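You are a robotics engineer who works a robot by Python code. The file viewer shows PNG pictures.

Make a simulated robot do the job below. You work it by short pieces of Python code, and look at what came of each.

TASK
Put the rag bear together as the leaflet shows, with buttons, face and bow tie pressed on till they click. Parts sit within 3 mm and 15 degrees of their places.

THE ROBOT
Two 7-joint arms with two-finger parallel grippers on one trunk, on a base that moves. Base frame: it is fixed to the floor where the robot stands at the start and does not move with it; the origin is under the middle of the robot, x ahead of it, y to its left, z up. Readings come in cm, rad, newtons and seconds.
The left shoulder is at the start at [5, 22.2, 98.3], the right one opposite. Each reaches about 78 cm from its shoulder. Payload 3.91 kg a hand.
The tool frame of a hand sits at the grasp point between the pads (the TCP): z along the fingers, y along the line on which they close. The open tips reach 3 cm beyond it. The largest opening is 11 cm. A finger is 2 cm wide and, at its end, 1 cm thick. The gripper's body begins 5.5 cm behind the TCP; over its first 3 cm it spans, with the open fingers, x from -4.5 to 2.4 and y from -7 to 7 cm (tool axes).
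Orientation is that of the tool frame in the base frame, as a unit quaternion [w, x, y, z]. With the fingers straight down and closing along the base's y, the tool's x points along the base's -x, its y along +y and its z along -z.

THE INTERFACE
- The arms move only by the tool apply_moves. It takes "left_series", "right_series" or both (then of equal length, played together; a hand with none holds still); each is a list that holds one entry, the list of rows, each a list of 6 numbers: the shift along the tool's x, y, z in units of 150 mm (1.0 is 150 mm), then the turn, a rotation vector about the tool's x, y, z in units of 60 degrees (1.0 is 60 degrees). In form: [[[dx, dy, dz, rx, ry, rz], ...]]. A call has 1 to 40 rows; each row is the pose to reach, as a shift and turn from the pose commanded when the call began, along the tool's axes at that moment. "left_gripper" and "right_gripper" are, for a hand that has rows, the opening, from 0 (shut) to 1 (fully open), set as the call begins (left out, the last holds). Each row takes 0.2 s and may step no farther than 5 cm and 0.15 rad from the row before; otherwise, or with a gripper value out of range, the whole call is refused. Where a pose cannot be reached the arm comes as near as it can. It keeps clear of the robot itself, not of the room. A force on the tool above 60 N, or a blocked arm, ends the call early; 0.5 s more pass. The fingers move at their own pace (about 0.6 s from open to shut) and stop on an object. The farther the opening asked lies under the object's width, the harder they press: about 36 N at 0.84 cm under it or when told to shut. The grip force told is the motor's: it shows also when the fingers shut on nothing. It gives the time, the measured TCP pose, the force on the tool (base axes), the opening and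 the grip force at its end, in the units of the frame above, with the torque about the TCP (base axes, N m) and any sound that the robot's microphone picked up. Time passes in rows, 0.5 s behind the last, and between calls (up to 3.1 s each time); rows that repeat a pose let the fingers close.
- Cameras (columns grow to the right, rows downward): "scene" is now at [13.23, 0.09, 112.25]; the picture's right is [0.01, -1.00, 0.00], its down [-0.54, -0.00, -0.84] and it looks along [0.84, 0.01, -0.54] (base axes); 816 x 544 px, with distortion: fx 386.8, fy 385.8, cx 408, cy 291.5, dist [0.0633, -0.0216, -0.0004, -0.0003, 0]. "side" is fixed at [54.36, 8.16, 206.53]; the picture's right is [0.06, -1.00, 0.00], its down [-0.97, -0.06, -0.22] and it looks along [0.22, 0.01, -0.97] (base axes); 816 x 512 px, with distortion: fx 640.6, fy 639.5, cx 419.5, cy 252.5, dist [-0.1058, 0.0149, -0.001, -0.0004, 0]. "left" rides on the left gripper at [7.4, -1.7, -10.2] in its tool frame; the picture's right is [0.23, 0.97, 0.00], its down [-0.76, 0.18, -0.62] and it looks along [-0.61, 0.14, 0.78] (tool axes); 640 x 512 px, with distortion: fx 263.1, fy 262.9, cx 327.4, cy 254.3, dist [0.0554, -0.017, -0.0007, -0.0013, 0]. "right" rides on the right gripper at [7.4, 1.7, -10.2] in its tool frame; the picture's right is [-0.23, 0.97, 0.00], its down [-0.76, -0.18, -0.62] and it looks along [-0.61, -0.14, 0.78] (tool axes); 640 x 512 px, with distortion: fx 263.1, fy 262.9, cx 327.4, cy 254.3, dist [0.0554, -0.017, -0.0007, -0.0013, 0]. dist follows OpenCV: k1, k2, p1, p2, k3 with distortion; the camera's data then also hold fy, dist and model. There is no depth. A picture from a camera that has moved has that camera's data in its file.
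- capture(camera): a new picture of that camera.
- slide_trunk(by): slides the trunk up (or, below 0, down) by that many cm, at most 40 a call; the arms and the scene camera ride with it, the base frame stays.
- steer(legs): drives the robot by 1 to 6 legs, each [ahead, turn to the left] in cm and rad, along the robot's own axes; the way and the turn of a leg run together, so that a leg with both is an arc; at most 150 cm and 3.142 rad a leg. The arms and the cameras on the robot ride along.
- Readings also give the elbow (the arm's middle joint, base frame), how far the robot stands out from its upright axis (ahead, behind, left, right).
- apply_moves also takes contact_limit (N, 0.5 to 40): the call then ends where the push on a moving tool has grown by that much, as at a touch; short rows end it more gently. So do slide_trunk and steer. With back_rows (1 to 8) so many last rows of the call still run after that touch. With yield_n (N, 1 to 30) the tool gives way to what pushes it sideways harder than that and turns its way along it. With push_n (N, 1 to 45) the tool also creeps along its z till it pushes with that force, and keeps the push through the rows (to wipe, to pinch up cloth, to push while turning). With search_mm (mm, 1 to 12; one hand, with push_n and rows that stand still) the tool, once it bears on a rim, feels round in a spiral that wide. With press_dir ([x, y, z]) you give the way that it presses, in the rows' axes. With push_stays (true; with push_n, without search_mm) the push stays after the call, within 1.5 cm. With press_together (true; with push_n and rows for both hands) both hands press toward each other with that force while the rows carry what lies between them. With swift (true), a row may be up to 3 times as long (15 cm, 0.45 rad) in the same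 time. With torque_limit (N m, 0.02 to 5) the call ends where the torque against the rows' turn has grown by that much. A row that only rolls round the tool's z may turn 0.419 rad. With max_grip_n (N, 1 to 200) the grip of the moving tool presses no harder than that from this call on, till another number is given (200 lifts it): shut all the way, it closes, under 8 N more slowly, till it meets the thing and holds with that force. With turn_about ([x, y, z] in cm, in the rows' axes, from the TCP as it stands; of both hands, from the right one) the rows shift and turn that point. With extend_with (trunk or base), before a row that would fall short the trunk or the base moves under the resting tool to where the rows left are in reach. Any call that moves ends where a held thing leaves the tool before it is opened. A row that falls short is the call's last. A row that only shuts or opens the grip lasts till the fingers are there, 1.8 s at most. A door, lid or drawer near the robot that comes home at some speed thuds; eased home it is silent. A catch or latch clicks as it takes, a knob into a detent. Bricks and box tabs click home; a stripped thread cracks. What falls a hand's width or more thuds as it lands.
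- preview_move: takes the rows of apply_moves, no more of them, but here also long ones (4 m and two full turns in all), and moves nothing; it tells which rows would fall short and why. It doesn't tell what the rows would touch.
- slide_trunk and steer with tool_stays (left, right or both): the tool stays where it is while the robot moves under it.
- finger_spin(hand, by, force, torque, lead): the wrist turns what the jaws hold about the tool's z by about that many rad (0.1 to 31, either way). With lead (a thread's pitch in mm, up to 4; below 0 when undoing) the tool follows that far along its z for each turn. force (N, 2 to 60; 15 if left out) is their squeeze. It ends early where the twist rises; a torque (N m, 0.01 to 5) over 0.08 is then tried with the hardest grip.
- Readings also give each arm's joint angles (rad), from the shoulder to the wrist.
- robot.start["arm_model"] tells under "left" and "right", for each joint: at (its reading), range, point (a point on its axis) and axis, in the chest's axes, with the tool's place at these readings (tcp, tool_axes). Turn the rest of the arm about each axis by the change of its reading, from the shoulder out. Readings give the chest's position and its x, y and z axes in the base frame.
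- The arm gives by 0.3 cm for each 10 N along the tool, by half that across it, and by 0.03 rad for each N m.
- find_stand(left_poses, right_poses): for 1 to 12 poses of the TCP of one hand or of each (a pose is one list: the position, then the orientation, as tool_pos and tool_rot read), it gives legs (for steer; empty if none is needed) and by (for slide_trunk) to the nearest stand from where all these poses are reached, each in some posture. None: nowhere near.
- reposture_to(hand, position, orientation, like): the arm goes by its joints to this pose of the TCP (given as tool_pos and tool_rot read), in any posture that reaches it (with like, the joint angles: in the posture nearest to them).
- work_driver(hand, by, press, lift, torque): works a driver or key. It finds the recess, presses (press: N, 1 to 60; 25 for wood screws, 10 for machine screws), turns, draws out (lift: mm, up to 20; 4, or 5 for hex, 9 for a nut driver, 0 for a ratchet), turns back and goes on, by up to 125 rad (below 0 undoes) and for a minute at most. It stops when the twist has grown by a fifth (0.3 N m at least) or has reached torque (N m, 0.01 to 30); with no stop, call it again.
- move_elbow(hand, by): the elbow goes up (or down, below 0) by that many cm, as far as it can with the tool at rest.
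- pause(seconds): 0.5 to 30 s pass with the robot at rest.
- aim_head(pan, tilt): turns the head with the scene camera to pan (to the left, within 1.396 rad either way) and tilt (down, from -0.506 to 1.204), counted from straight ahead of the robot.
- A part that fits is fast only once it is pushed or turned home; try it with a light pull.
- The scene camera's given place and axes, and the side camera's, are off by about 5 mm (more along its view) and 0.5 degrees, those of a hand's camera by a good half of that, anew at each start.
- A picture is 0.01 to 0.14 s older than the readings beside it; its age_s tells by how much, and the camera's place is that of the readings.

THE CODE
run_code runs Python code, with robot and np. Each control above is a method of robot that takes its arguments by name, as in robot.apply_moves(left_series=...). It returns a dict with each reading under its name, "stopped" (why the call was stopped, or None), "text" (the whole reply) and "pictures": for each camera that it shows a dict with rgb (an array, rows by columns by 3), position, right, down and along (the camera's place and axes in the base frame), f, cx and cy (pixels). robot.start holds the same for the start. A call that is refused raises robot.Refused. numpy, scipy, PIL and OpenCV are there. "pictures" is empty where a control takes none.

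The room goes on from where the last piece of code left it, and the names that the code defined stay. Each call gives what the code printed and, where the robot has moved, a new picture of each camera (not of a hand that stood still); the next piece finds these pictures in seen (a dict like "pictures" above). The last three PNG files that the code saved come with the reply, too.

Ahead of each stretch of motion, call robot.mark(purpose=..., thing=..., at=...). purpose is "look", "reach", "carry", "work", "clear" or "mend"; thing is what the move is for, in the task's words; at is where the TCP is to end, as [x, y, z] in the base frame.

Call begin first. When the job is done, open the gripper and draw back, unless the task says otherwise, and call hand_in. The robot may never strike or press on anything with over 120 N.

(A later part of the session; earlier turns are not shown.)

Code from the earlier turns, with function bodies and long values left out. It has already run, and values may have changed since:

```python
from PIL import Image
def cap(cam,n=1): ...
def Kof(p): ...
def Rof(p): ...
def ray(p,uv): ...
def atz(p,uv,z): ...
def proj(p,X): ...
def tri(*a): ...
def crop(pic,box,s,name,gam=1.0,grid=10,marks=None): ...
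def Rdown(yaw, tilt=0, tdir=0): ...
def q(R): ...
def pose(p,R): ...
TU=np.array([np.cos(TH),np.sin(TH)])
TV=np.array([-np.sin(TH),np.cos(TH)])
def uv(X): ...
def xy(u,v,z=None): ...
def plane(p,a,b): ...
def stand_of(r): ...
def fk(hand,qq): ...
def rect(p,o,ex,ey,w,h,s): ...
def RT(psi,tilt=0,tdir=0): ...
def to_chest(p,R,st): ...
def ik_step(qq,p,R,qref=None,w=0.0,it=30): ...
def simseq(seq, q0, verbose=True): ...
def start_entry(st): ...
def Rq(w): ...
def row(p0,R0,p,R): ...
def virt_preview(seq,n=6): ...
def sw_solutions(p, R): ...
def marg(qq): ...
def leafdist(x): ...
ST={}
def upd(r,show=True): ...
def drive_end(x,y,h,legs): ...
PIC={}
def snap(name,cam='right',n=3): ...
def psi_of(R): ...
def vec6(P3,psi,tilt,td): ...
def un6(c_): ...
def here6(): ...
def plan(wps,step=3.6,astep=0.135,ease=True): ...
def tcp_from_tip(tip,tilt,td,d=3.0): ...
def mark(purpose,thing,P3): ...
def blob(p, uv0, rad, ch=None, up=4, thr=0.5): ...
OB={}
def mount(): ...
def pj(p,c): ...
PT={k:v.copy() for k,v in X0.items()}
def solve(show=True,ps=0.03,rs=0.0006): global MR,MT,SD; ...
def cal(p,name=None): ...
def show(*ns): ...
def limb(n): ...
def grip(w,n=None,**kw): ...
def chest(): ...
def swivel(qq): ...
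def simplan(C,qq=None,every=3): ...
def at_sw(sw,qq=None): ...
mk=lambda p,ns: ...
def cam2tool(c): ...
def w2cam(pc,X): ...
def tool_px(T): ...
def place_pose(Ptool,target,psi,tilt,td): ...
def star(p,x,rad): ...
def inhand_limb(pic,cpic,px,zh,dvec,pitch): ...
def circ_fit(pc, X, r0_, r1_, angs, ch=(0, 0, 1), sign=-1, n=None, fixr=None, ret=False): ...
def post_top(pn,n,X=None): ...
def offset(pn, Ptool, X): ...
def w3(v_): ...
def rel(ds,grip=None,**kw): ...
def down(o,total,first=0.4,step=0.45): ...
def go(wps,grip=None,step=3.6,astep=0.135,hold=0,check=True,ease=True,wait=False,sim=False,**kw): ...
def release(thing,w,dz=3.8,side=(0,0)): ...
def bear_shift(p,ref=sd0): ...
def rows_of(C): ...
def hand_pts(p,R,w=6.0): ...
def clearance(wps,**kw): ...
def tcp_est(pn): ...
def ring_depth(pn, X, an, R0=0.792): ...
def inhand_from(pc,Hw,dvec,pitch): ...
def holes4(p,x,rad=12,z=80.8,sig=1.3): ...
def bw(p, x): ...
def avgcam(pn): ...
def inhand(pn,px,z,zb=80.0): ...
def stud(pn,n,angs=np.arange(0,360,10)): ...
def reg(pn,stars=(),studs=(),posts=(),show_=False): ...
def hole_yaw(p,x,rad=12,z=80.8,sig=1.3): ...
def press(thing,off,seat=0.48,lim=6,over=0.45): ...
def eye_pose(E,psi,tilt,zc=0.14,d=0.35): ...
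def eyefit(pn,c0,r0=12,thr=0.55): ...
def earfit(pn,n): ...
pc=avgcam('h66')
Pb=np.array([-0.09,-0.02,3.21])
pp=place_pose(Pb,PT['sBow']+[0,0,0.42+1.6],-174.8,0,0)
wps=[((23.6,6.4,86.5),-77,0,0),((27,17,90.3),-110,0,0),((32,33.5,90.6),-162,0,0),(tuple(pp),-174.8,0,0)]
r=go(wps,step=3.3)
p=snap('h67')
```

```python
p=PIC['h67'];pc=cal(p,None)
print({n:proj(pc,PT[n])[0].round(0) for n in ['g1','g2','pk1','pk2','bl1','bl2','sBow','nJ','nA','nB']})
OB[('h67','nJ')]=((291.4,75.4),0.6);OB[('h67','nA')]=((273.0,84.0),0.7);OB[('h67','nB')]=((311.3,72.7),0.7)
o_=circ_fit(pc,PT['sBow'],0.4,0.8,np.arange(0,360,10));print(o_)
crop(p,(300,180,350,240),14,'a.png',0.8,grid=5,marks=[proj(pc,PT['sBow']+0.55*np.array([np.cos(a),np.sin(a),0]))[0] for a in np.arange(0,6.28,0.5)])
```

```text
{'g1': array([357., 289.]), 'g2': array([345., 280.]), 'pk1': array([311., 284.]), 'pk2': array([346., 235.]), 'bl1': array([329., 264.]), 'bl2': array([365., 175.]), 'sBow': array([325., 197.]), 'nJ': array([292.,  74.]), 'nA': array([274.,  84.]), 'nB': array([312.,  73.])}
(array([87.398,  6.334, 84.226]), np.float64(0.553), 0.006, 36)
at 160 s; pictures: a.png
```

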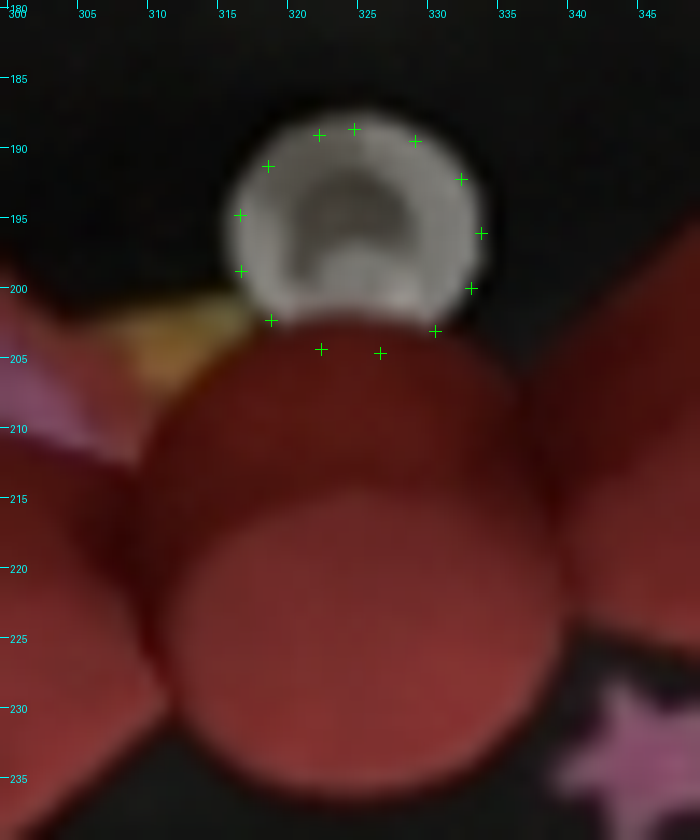

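```python
reg('h67',stars=('g2','pk2','bl1','bl2'),studs=('sBow',))
Pb=np.array([-0.11,0.0,3.21])
off=offset('h67',Pb,PT['sBow']+[0,0,0.42]);print(off,psi_of(ST['R']))
print({k:(uv(PT[k]).round(2)) for k in ['sBow','sNose','nJ','nA','nB']})
```

```text
{'nJ': [0.1, -0.1], 'nA': [0.2, -0.1], 'nB': [0.3, -0.0], 'g2': [0.0, 0.0], 'pk2': [-0.1, 0.4], 'bl1': [0.1, 0.1], 'bl2': [-1.5, -5.3], 'sBow': [0.1, 0.4]} [ 0.02  0.01 -0.01]
[ 0.159 -0.041 -1.45 ] (np.float64(185.47723619732827), np.float64(0.1145848178168555), np.float64(188.11361809866412))
{'sBow': array([33.71, 39.51, 84.22]), 'sNose': array([40.5 , 40.13, 83.99]), 'nJ': array([40.13, 40.1 , 85.45]), 'nA': array([39.93, 40.98, 85.42]), 'nB': array([40.12, 39.21, 85.44])}
at 160 s; pictures: none, as the robot has not moved
```

```python
del OB[('h67','bl2')];reg('h67')
off=offset('h67',Pb,PT['sBow']+[0,0,0.42]);print(off)
r=press('bow tie',off,seat=0.42,lim=7,over=0.45)
p=snap('h68'); crop(p,(220,90,440,290),4,'a.png',0.8)
```

```text
{'nJ': [0.1, -0.0], 'nA': [0.1, -0.0], 'nB': [0.2, -0.1], 'g2': [-0.0, -0.1], 'pk2': [-0.2, 0.1], 'bl1': [0.0, -0.0], 'sBow': [-0.1, 0.1]} [ 0.02  0.03 -0.  ]
[ 0.182 -0.034 -1.447]
t 162.7 stop stopped in row 9 (right hand): the force on the tool changed by as much as was asked; the commanded pose now lies on the row's line, as far along as the tool got uvz [33.8  39.51 87.47] F [-2.4, 1.3, 0.8] M [-0.1, 0.07, -0.03] w 5.62 g 24.8 q [ 1.35  0.94 -1.29  1.55 -1.7   1.67  0.91] elb [ 17.   16.5 104. ] chz 107.47 ['heard: snap']
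went 1.75 of 1.87
at 163 s; pictures: scene, right, side, a.png
```

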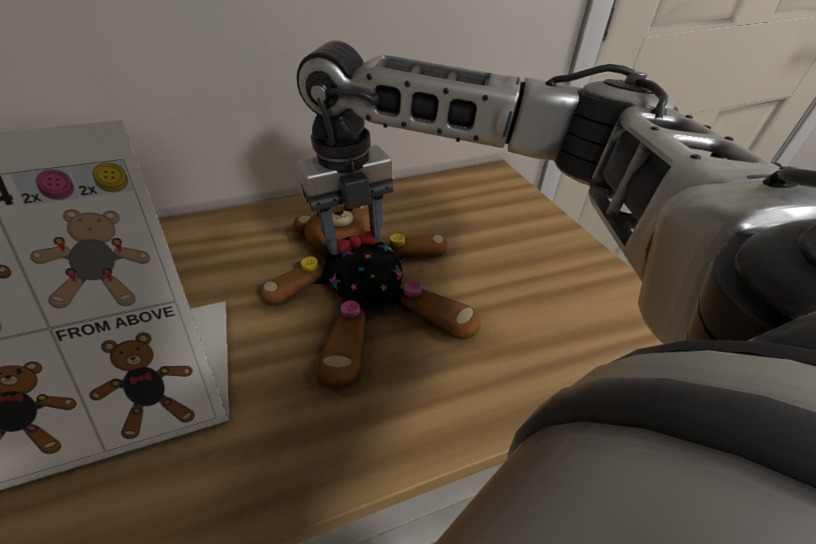

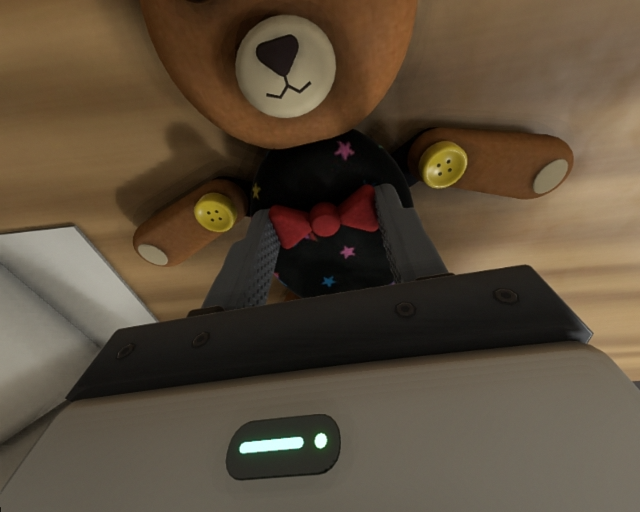

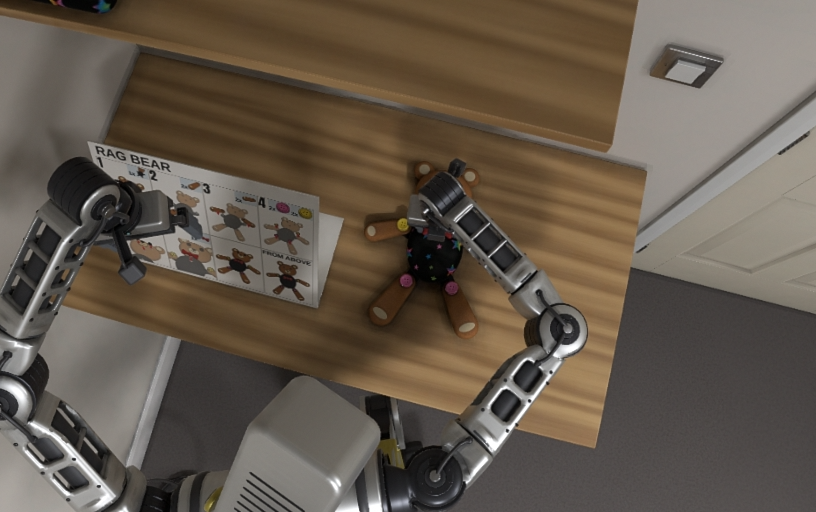

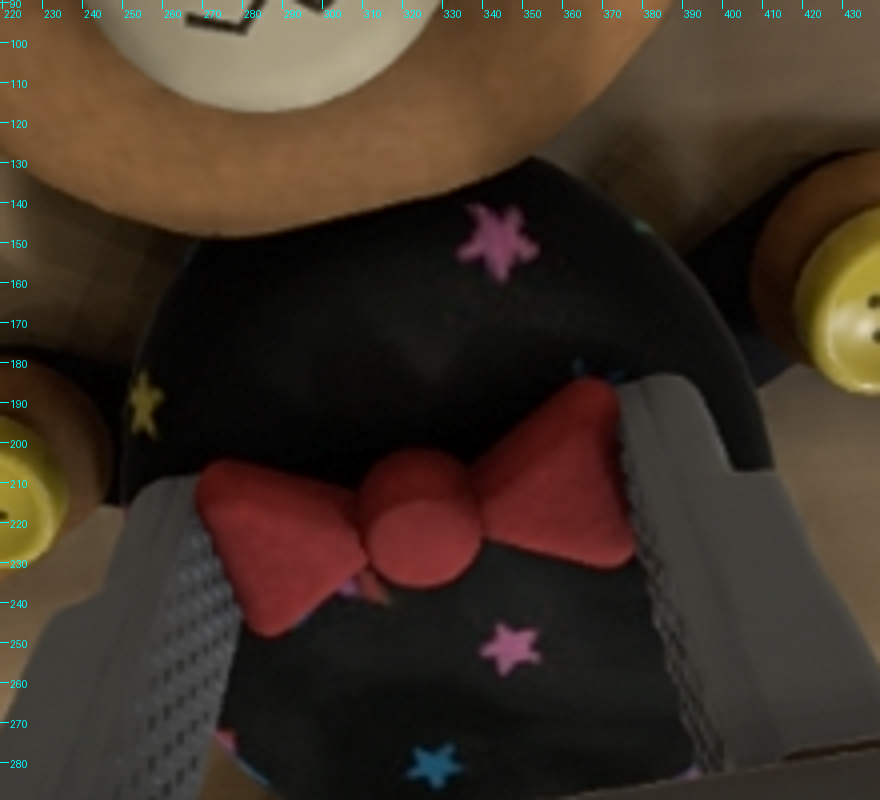

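```python
def view(pose):
    (u,v,z),psi,t,td=pose;R=RT(psi,t,td);P=xy(u,v,z);out={}
    for n in ['earL','earR','sNose','sBow','pLL','pLR','pAL','pAR']: 
        out[n]=np.round(tool_px([R.inv().apply(PT[n]-P)])[0]).astype(int).tolist()
    for n,q in {'footL':(15,49,82),'footR':(16.5,27,82),'handL':(31,55,82),'handR':(33,23,82)}.items():
        out[n]=np.round(tool_px([R.inv().apply(xy(*q)-P)])[0]).astype(int).tolist()
    return out
for pose in [((22,32,101),-170,25,10),((20,30,101),-165,30,15),((20,26,100),-150,30,30)]:
    print(pose,view(pose))
wps=[((33.8,39.5,91),-174.8,0,0),((29,36.5,97.5),-171,12,12),((21,30,101),-165,28,15)]
clearance(wps,step=3.4);go(wps,step=3.4,sim=3)
```

```text
((22, 32, 101), -170, 25, 10) {'earL': [196, -44], 'earR': [292, -66], 'sNose': [250, 14], 'sBow': [263, 96], 'pLL': [247, 207], 'pLR': [323, 199], 'pAL': [204, 105], 'pAR': [333, 83], 'footL': [211, 269], 'footR': [383, 257], 'handL': [139, 136], 'handR': [427, 100]}
((20, 30, 101), -165, 30, 15) {'earL': [213, -43], 'earR': [304, -55], 'sNose': [257, 10], 'sBow': [261, 86], 'pLL': [236, 194], 'pLR': [311, 192], 'pAL': [205, 91], 'pAR': [330, 82], 'footL': [192, 254], 'footR': [367, 257], 'handL': [139, 116], 'handR': [419, 107]}
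((20, 26, 100), -150, 30, 30) {'earL': [242, -105], 'earR': [338, -88], 'sNose': [271, -35], 'sBow': [258, 47], 'pLL': [208, 152], 'pLR': [285, 172], 'pAL': [200, 35], 'pAR': [331, 64], 'footL': [150, 202], 'footR': [325, 251], 'handL': [125, 41], 'handR': [412, 116]}
0 [  34.   40.   89. -175.   -0.   -0.] wrist 20.1 fore 20.1 hand 14.8 maxu 44.5 tipz 86.5 bodyz 95.0 elb [ 17.  16. 105.] j [0.94 1.56 1.72 0.92] 0.0
1 [  33.   39.   93. -174.    1.    0.] wrist 21.0 fore 21.0 hand 14.4 maxu 43.9 tipz 89.7 bodyz 98.1 elb [ 17.  16. 106.] j [0.95 1.59 1.77 0.93] 0.0
2 [  32.   38.   95. -173.    6.    1.] wrist 22.6 fore 22.6 hand 15.3 maxu 41.4 tipz 92.2 bodyz 100.3 elb [ 16.  14. 107.] j [1.04 1.75 1.78 0.97] 0.0
3 [  29.   37.   97. -171.   11.    2.] wrist 25.1 fore 25.1 hand 16.4 maxu 38.3 tipz 94.1 bodyz 101.8 elb [ 14.  11. 107.] j [1.15 1.93 1.76 1.  ] 0.0
4 [  27.   35.   99. -169.   16.    4.] wrist 28.2 fore 28.2 hand 18.1 maxu 35.0 tipz 95.7 bodyz 102.8 elb [ 11.   9. 108.] j [1.27 2.09 1.74 1.01] 0.0
5 [  24.   33.  100. -168.   21.    5.] wrist 31.8 fore 31.8 hand 20.6 maxu 31.6 tipz 96.9 bodyz 103.5 elb [  8.   6. 108.] j [1.4  2.23 1.7  0.99] 0.0
6 [  22.   31.  101. -166.   25.    7.] wrist 35.5 fore 35.5 hand 23.5 maxu 28.3 tipz 97.7 bodyz 103.8 elb [  4.   3. 108.] j [1.57 2.37 1.63 0.95] 0.0
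7 [  21.   30.  101. -165.   27.    7.] wrist 37.0 fore 37.0 hand 24.4 maxu 26.9 tipz 97.9 bodyz 103.7 elb [  2.   2. 108.] j [1.64 2.42 1.59 0.92] 0.0
0 [  34.   40.   89. -175.   -0.   -0.] [ 1.39  0.94 -1.28  1.56 -1.68  1.72  0.92] sw 100 elb [ 17.  16. 105.] 0.0
3 [  29.   37.   97. -171.   11.    2.] [ 1.49  1.15 -1.18  1.93 -1.66  1.76  1.  ] sw 102 elb [ 14.  11. 107.] 0.0
6 [  22.   31.  101. -166.   25.    7.] [ 1.53  1.57 -1.07  2.37 -1.61  1.63  0.95] sw 101 elb [  4.   3. 108.] 0.0
7 [  21.   30.  101. -165.   27.    7.] [ 1.54  1.64 -1.06  2.42 -1.6   1.59  0.92] sw 101 elb [  2.   2. 108.] 0.0
8 every row is in reach
at 163 s; pictures: scene, side
```

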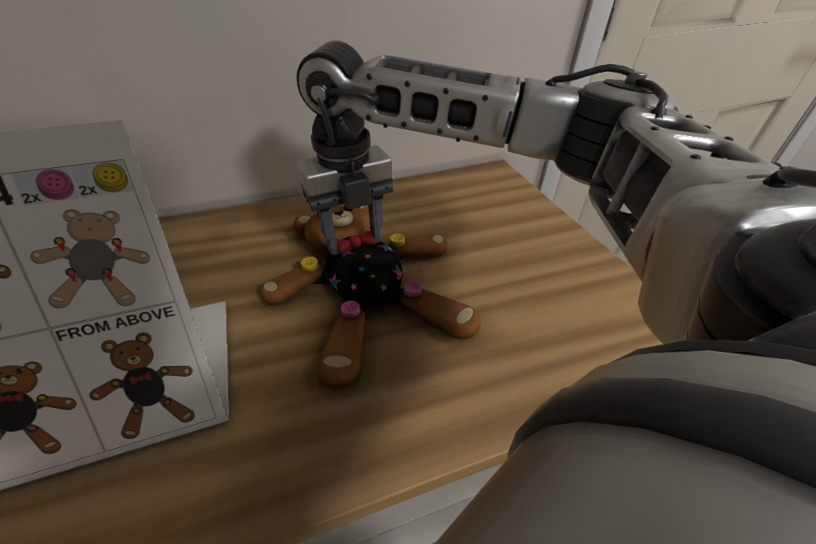

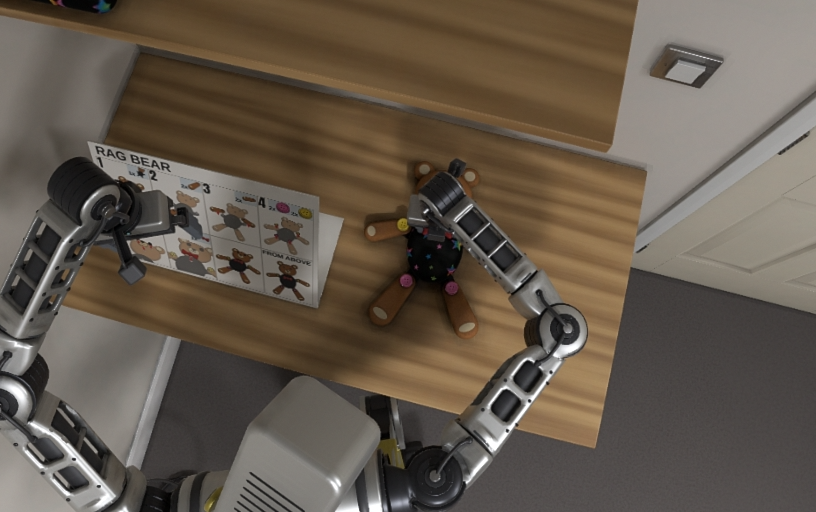

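```python
wps=[((33.8,39.4,91),-174.8,0,0),((30.5,31,96.5),-172,0,0),((24,16,99),-165,0,0)]
mark('clear','bow tie',(24,16,99))
r=go(wps,step=3.4,grip=8.5,wait=True)
s=snap('sd8','side',6);c=snap('sc14','scene',6);p=snap('h69')
crop(s,(350,145,530,350),5,'a.png',0.8,grid=20)
crop(c,(250,190,500,400),4,'b.png',0.8,grid=20)
```

```text
t 165.8 stop None uvz [24.05 15.86 99.06] F [0.1, 0.8, -0.2] M [0.03, 0.0, -0.01] w 8.53 g 0.0 q [ 1.45  1.7  -1.11  1.88 -1.45  1.9   0.36] elb [  0.5   1.6 108.7] chz 107.48 []
at 166 s; pictures: scene, right, side, a.png, b.png
```

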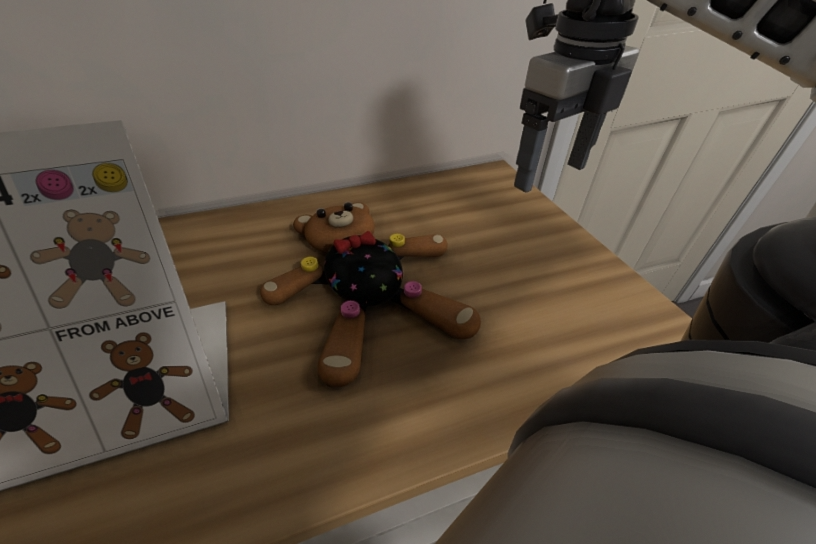

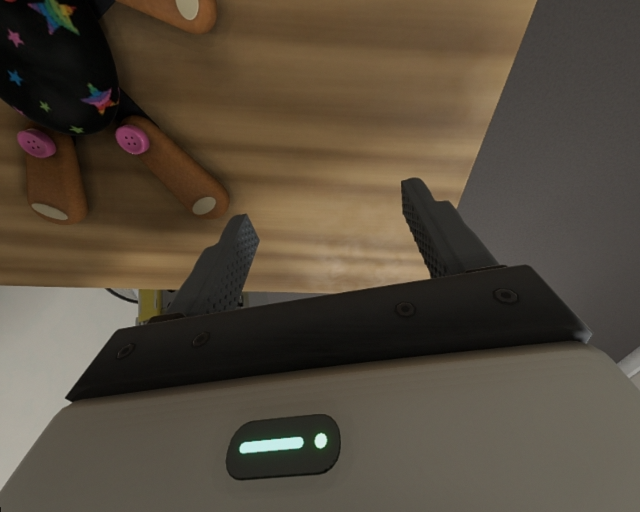

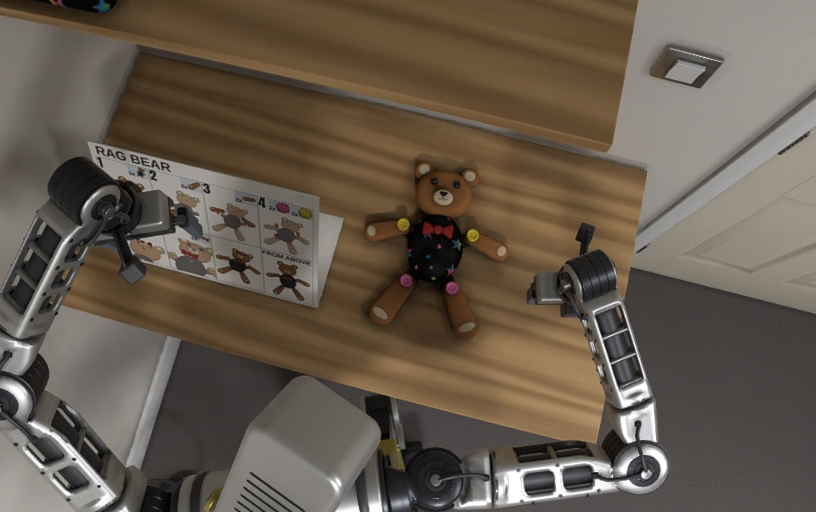

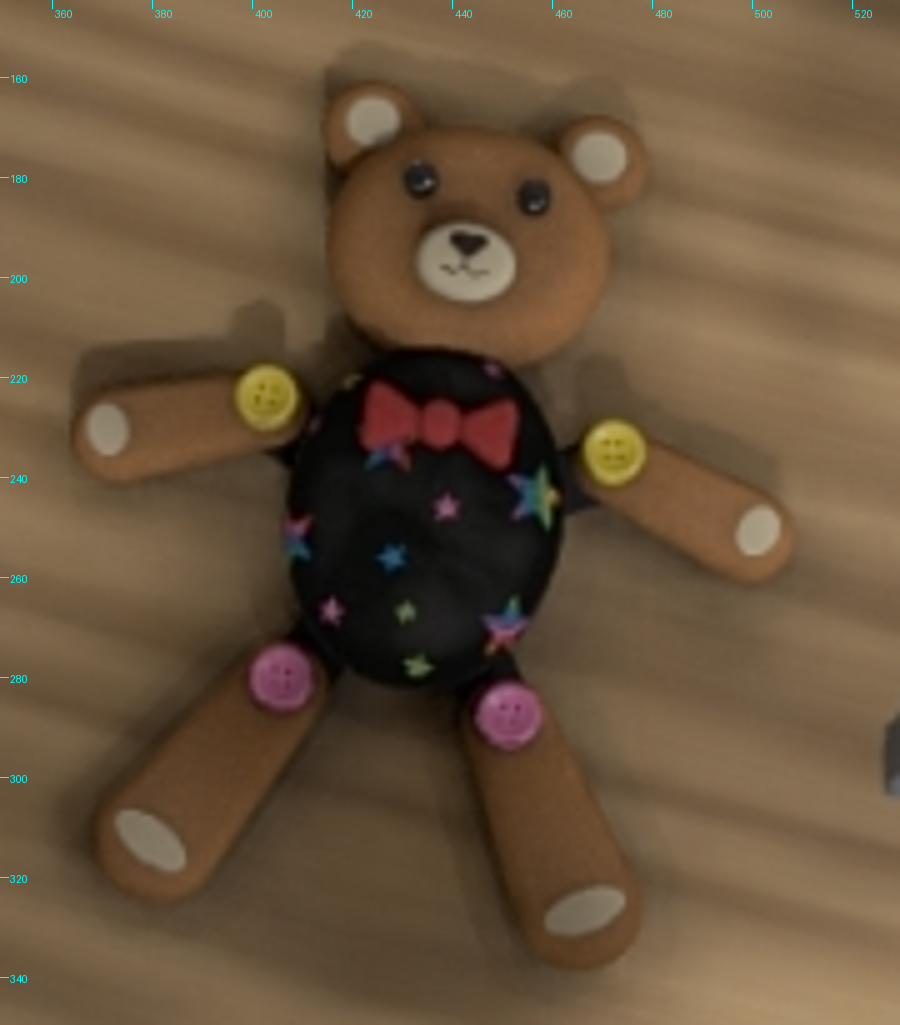

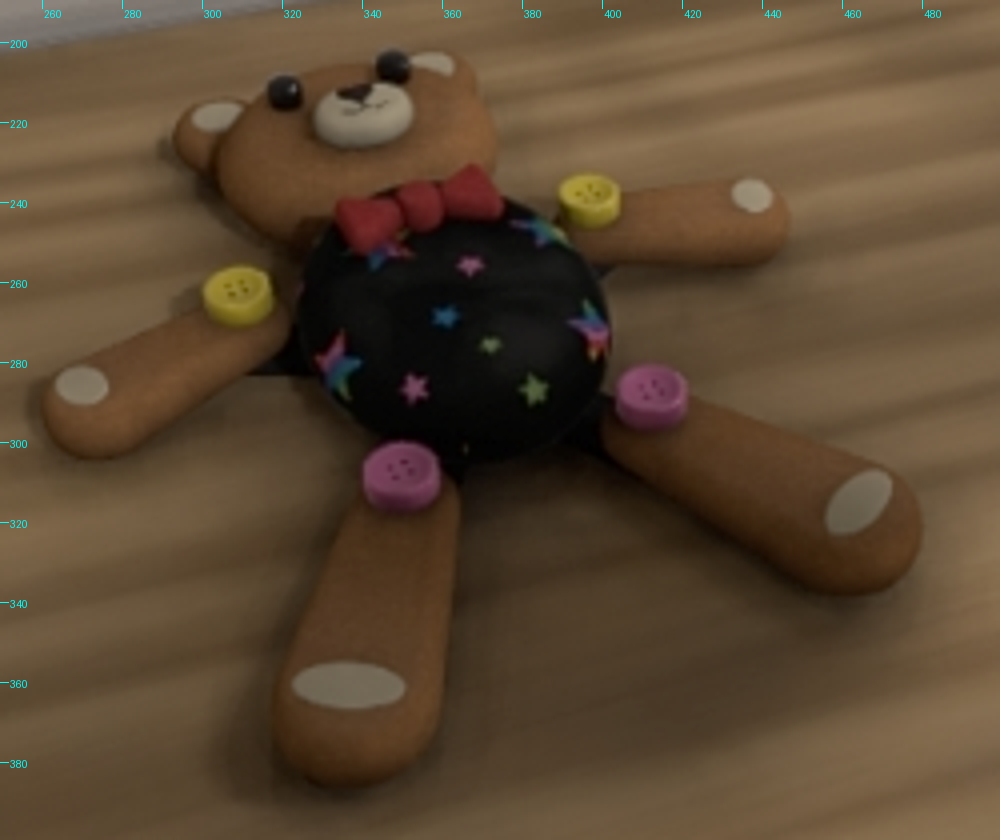

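```python
pc=cal(PIC['sd8'],None)
def P_(x,y,z): return uv(atz(pc,(350+x/5-0.5,145+y/5-0.5),z))
def hd(a,b): return round(np.degrees(np.arctan2(b[1]-a[1],b[0]-a[0]))%360,1)
zb=uv(PT['pLL'])[2];za=uv(PT['pAL'])[2];print('post z',zb,za)
bt={'pLL':P_(282,677,zb+0.4),'pLR':P_(509,715,zb+0.4),'pAL':P_(267,397,za+0.4),'pAR':P_(614,452,za+0.4),'sEL':P_(420,179,84.8),'sER':P_(534,198,84.8),'sNose':P_(467,262,84.8),'sBow':P_(440,424,85.0)}
for k,v in bt.items(): print(k,(v-uv(PT[k]))[:2].round(2))
print('axis',hd((bt['pLL']+bt['pLR'])/2,(bt['sEL']+bt['sER'])/2))
print('legL',hd(bt['pLL'],P_(151,841,83.0)),'legR',hd(bt['pLR'],P_(585,911,83.0)),'armL',hd(bt['pAL'],P_(108,429,82.6)),'armR',hd(bt['pAR'],P_(758,529,82.6)))
print('bow',hd(P_(516,436,84.8),P_(364,413,84.8)),'mouth',hd(uv(PT['nB']),uv(PT['nA'])))
o=xy(52,60,83.0);a=rect(pc,o,-np.r_[TV,0],-np.r_[TU,0],42,42,14);im=Image.fromarray((255*(a/255.)**0.8).astype(np.uint8)).rotate(-5.2,Image.BICUBIC)
b=crop(PIC['sc14'],(60,290,230,460),588/170,None,0.7,grid=0).resize((588,588))
w=Image.new('RGB',(1176,588));w.paste(im,(0,0));w.paste(b,(588,0));w.save('a.png')
d=np.abs(PIC['sd8']['avg']-PIC['sd0']['avg']).mean(2) if 'avg' in PIC['sd0'] else None
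w=Image.new('RGB',(816,1024));w.paste(Image.fromarray(PIC['sd0']['rgb']),(0,0));w.paste(Image.fromarray(PIC['sd8']['rgb']),(0,512));w.save('b.png')
```

```text
post z 82.65067984212875 82.63435037666336
pLL [ 0.06 -0.01]
pLR [-0.02  0.02]
pAL [ 0.01 -0.06]
pAR [-0.02 -0.04]
sEL [ 0.02 -0.01]
sER [-0.04 -0.03]
sNose [ 0.08 -0.08]
sBow [ 0.07 -0.05]
axis 5.1
legL 156.4 legR 214.8 armL 115.1 armR 256.3
bow 95.5 mouth 96.3
at 166 s; pictures: a.png, b.png
```

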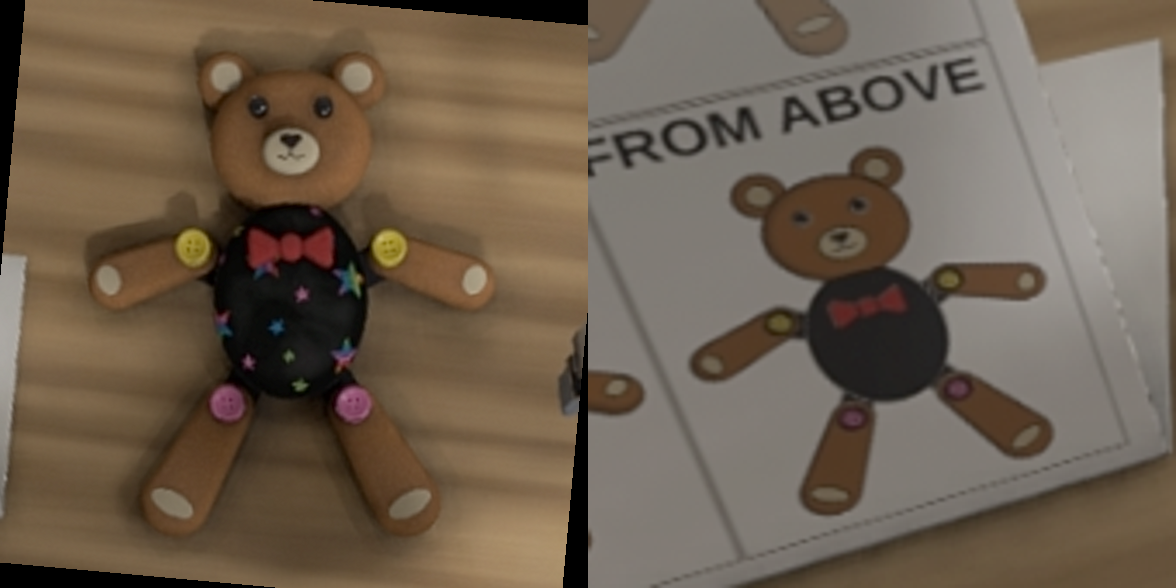

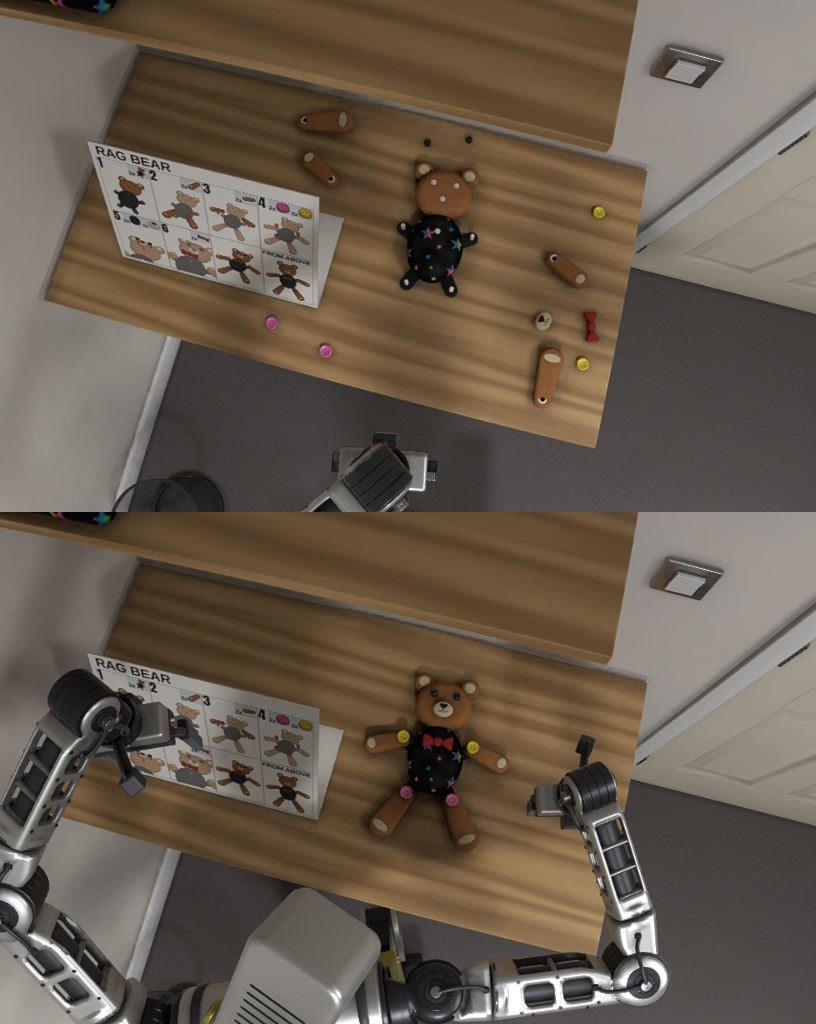

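Request:
hand_in()

```text
Handed in.
```

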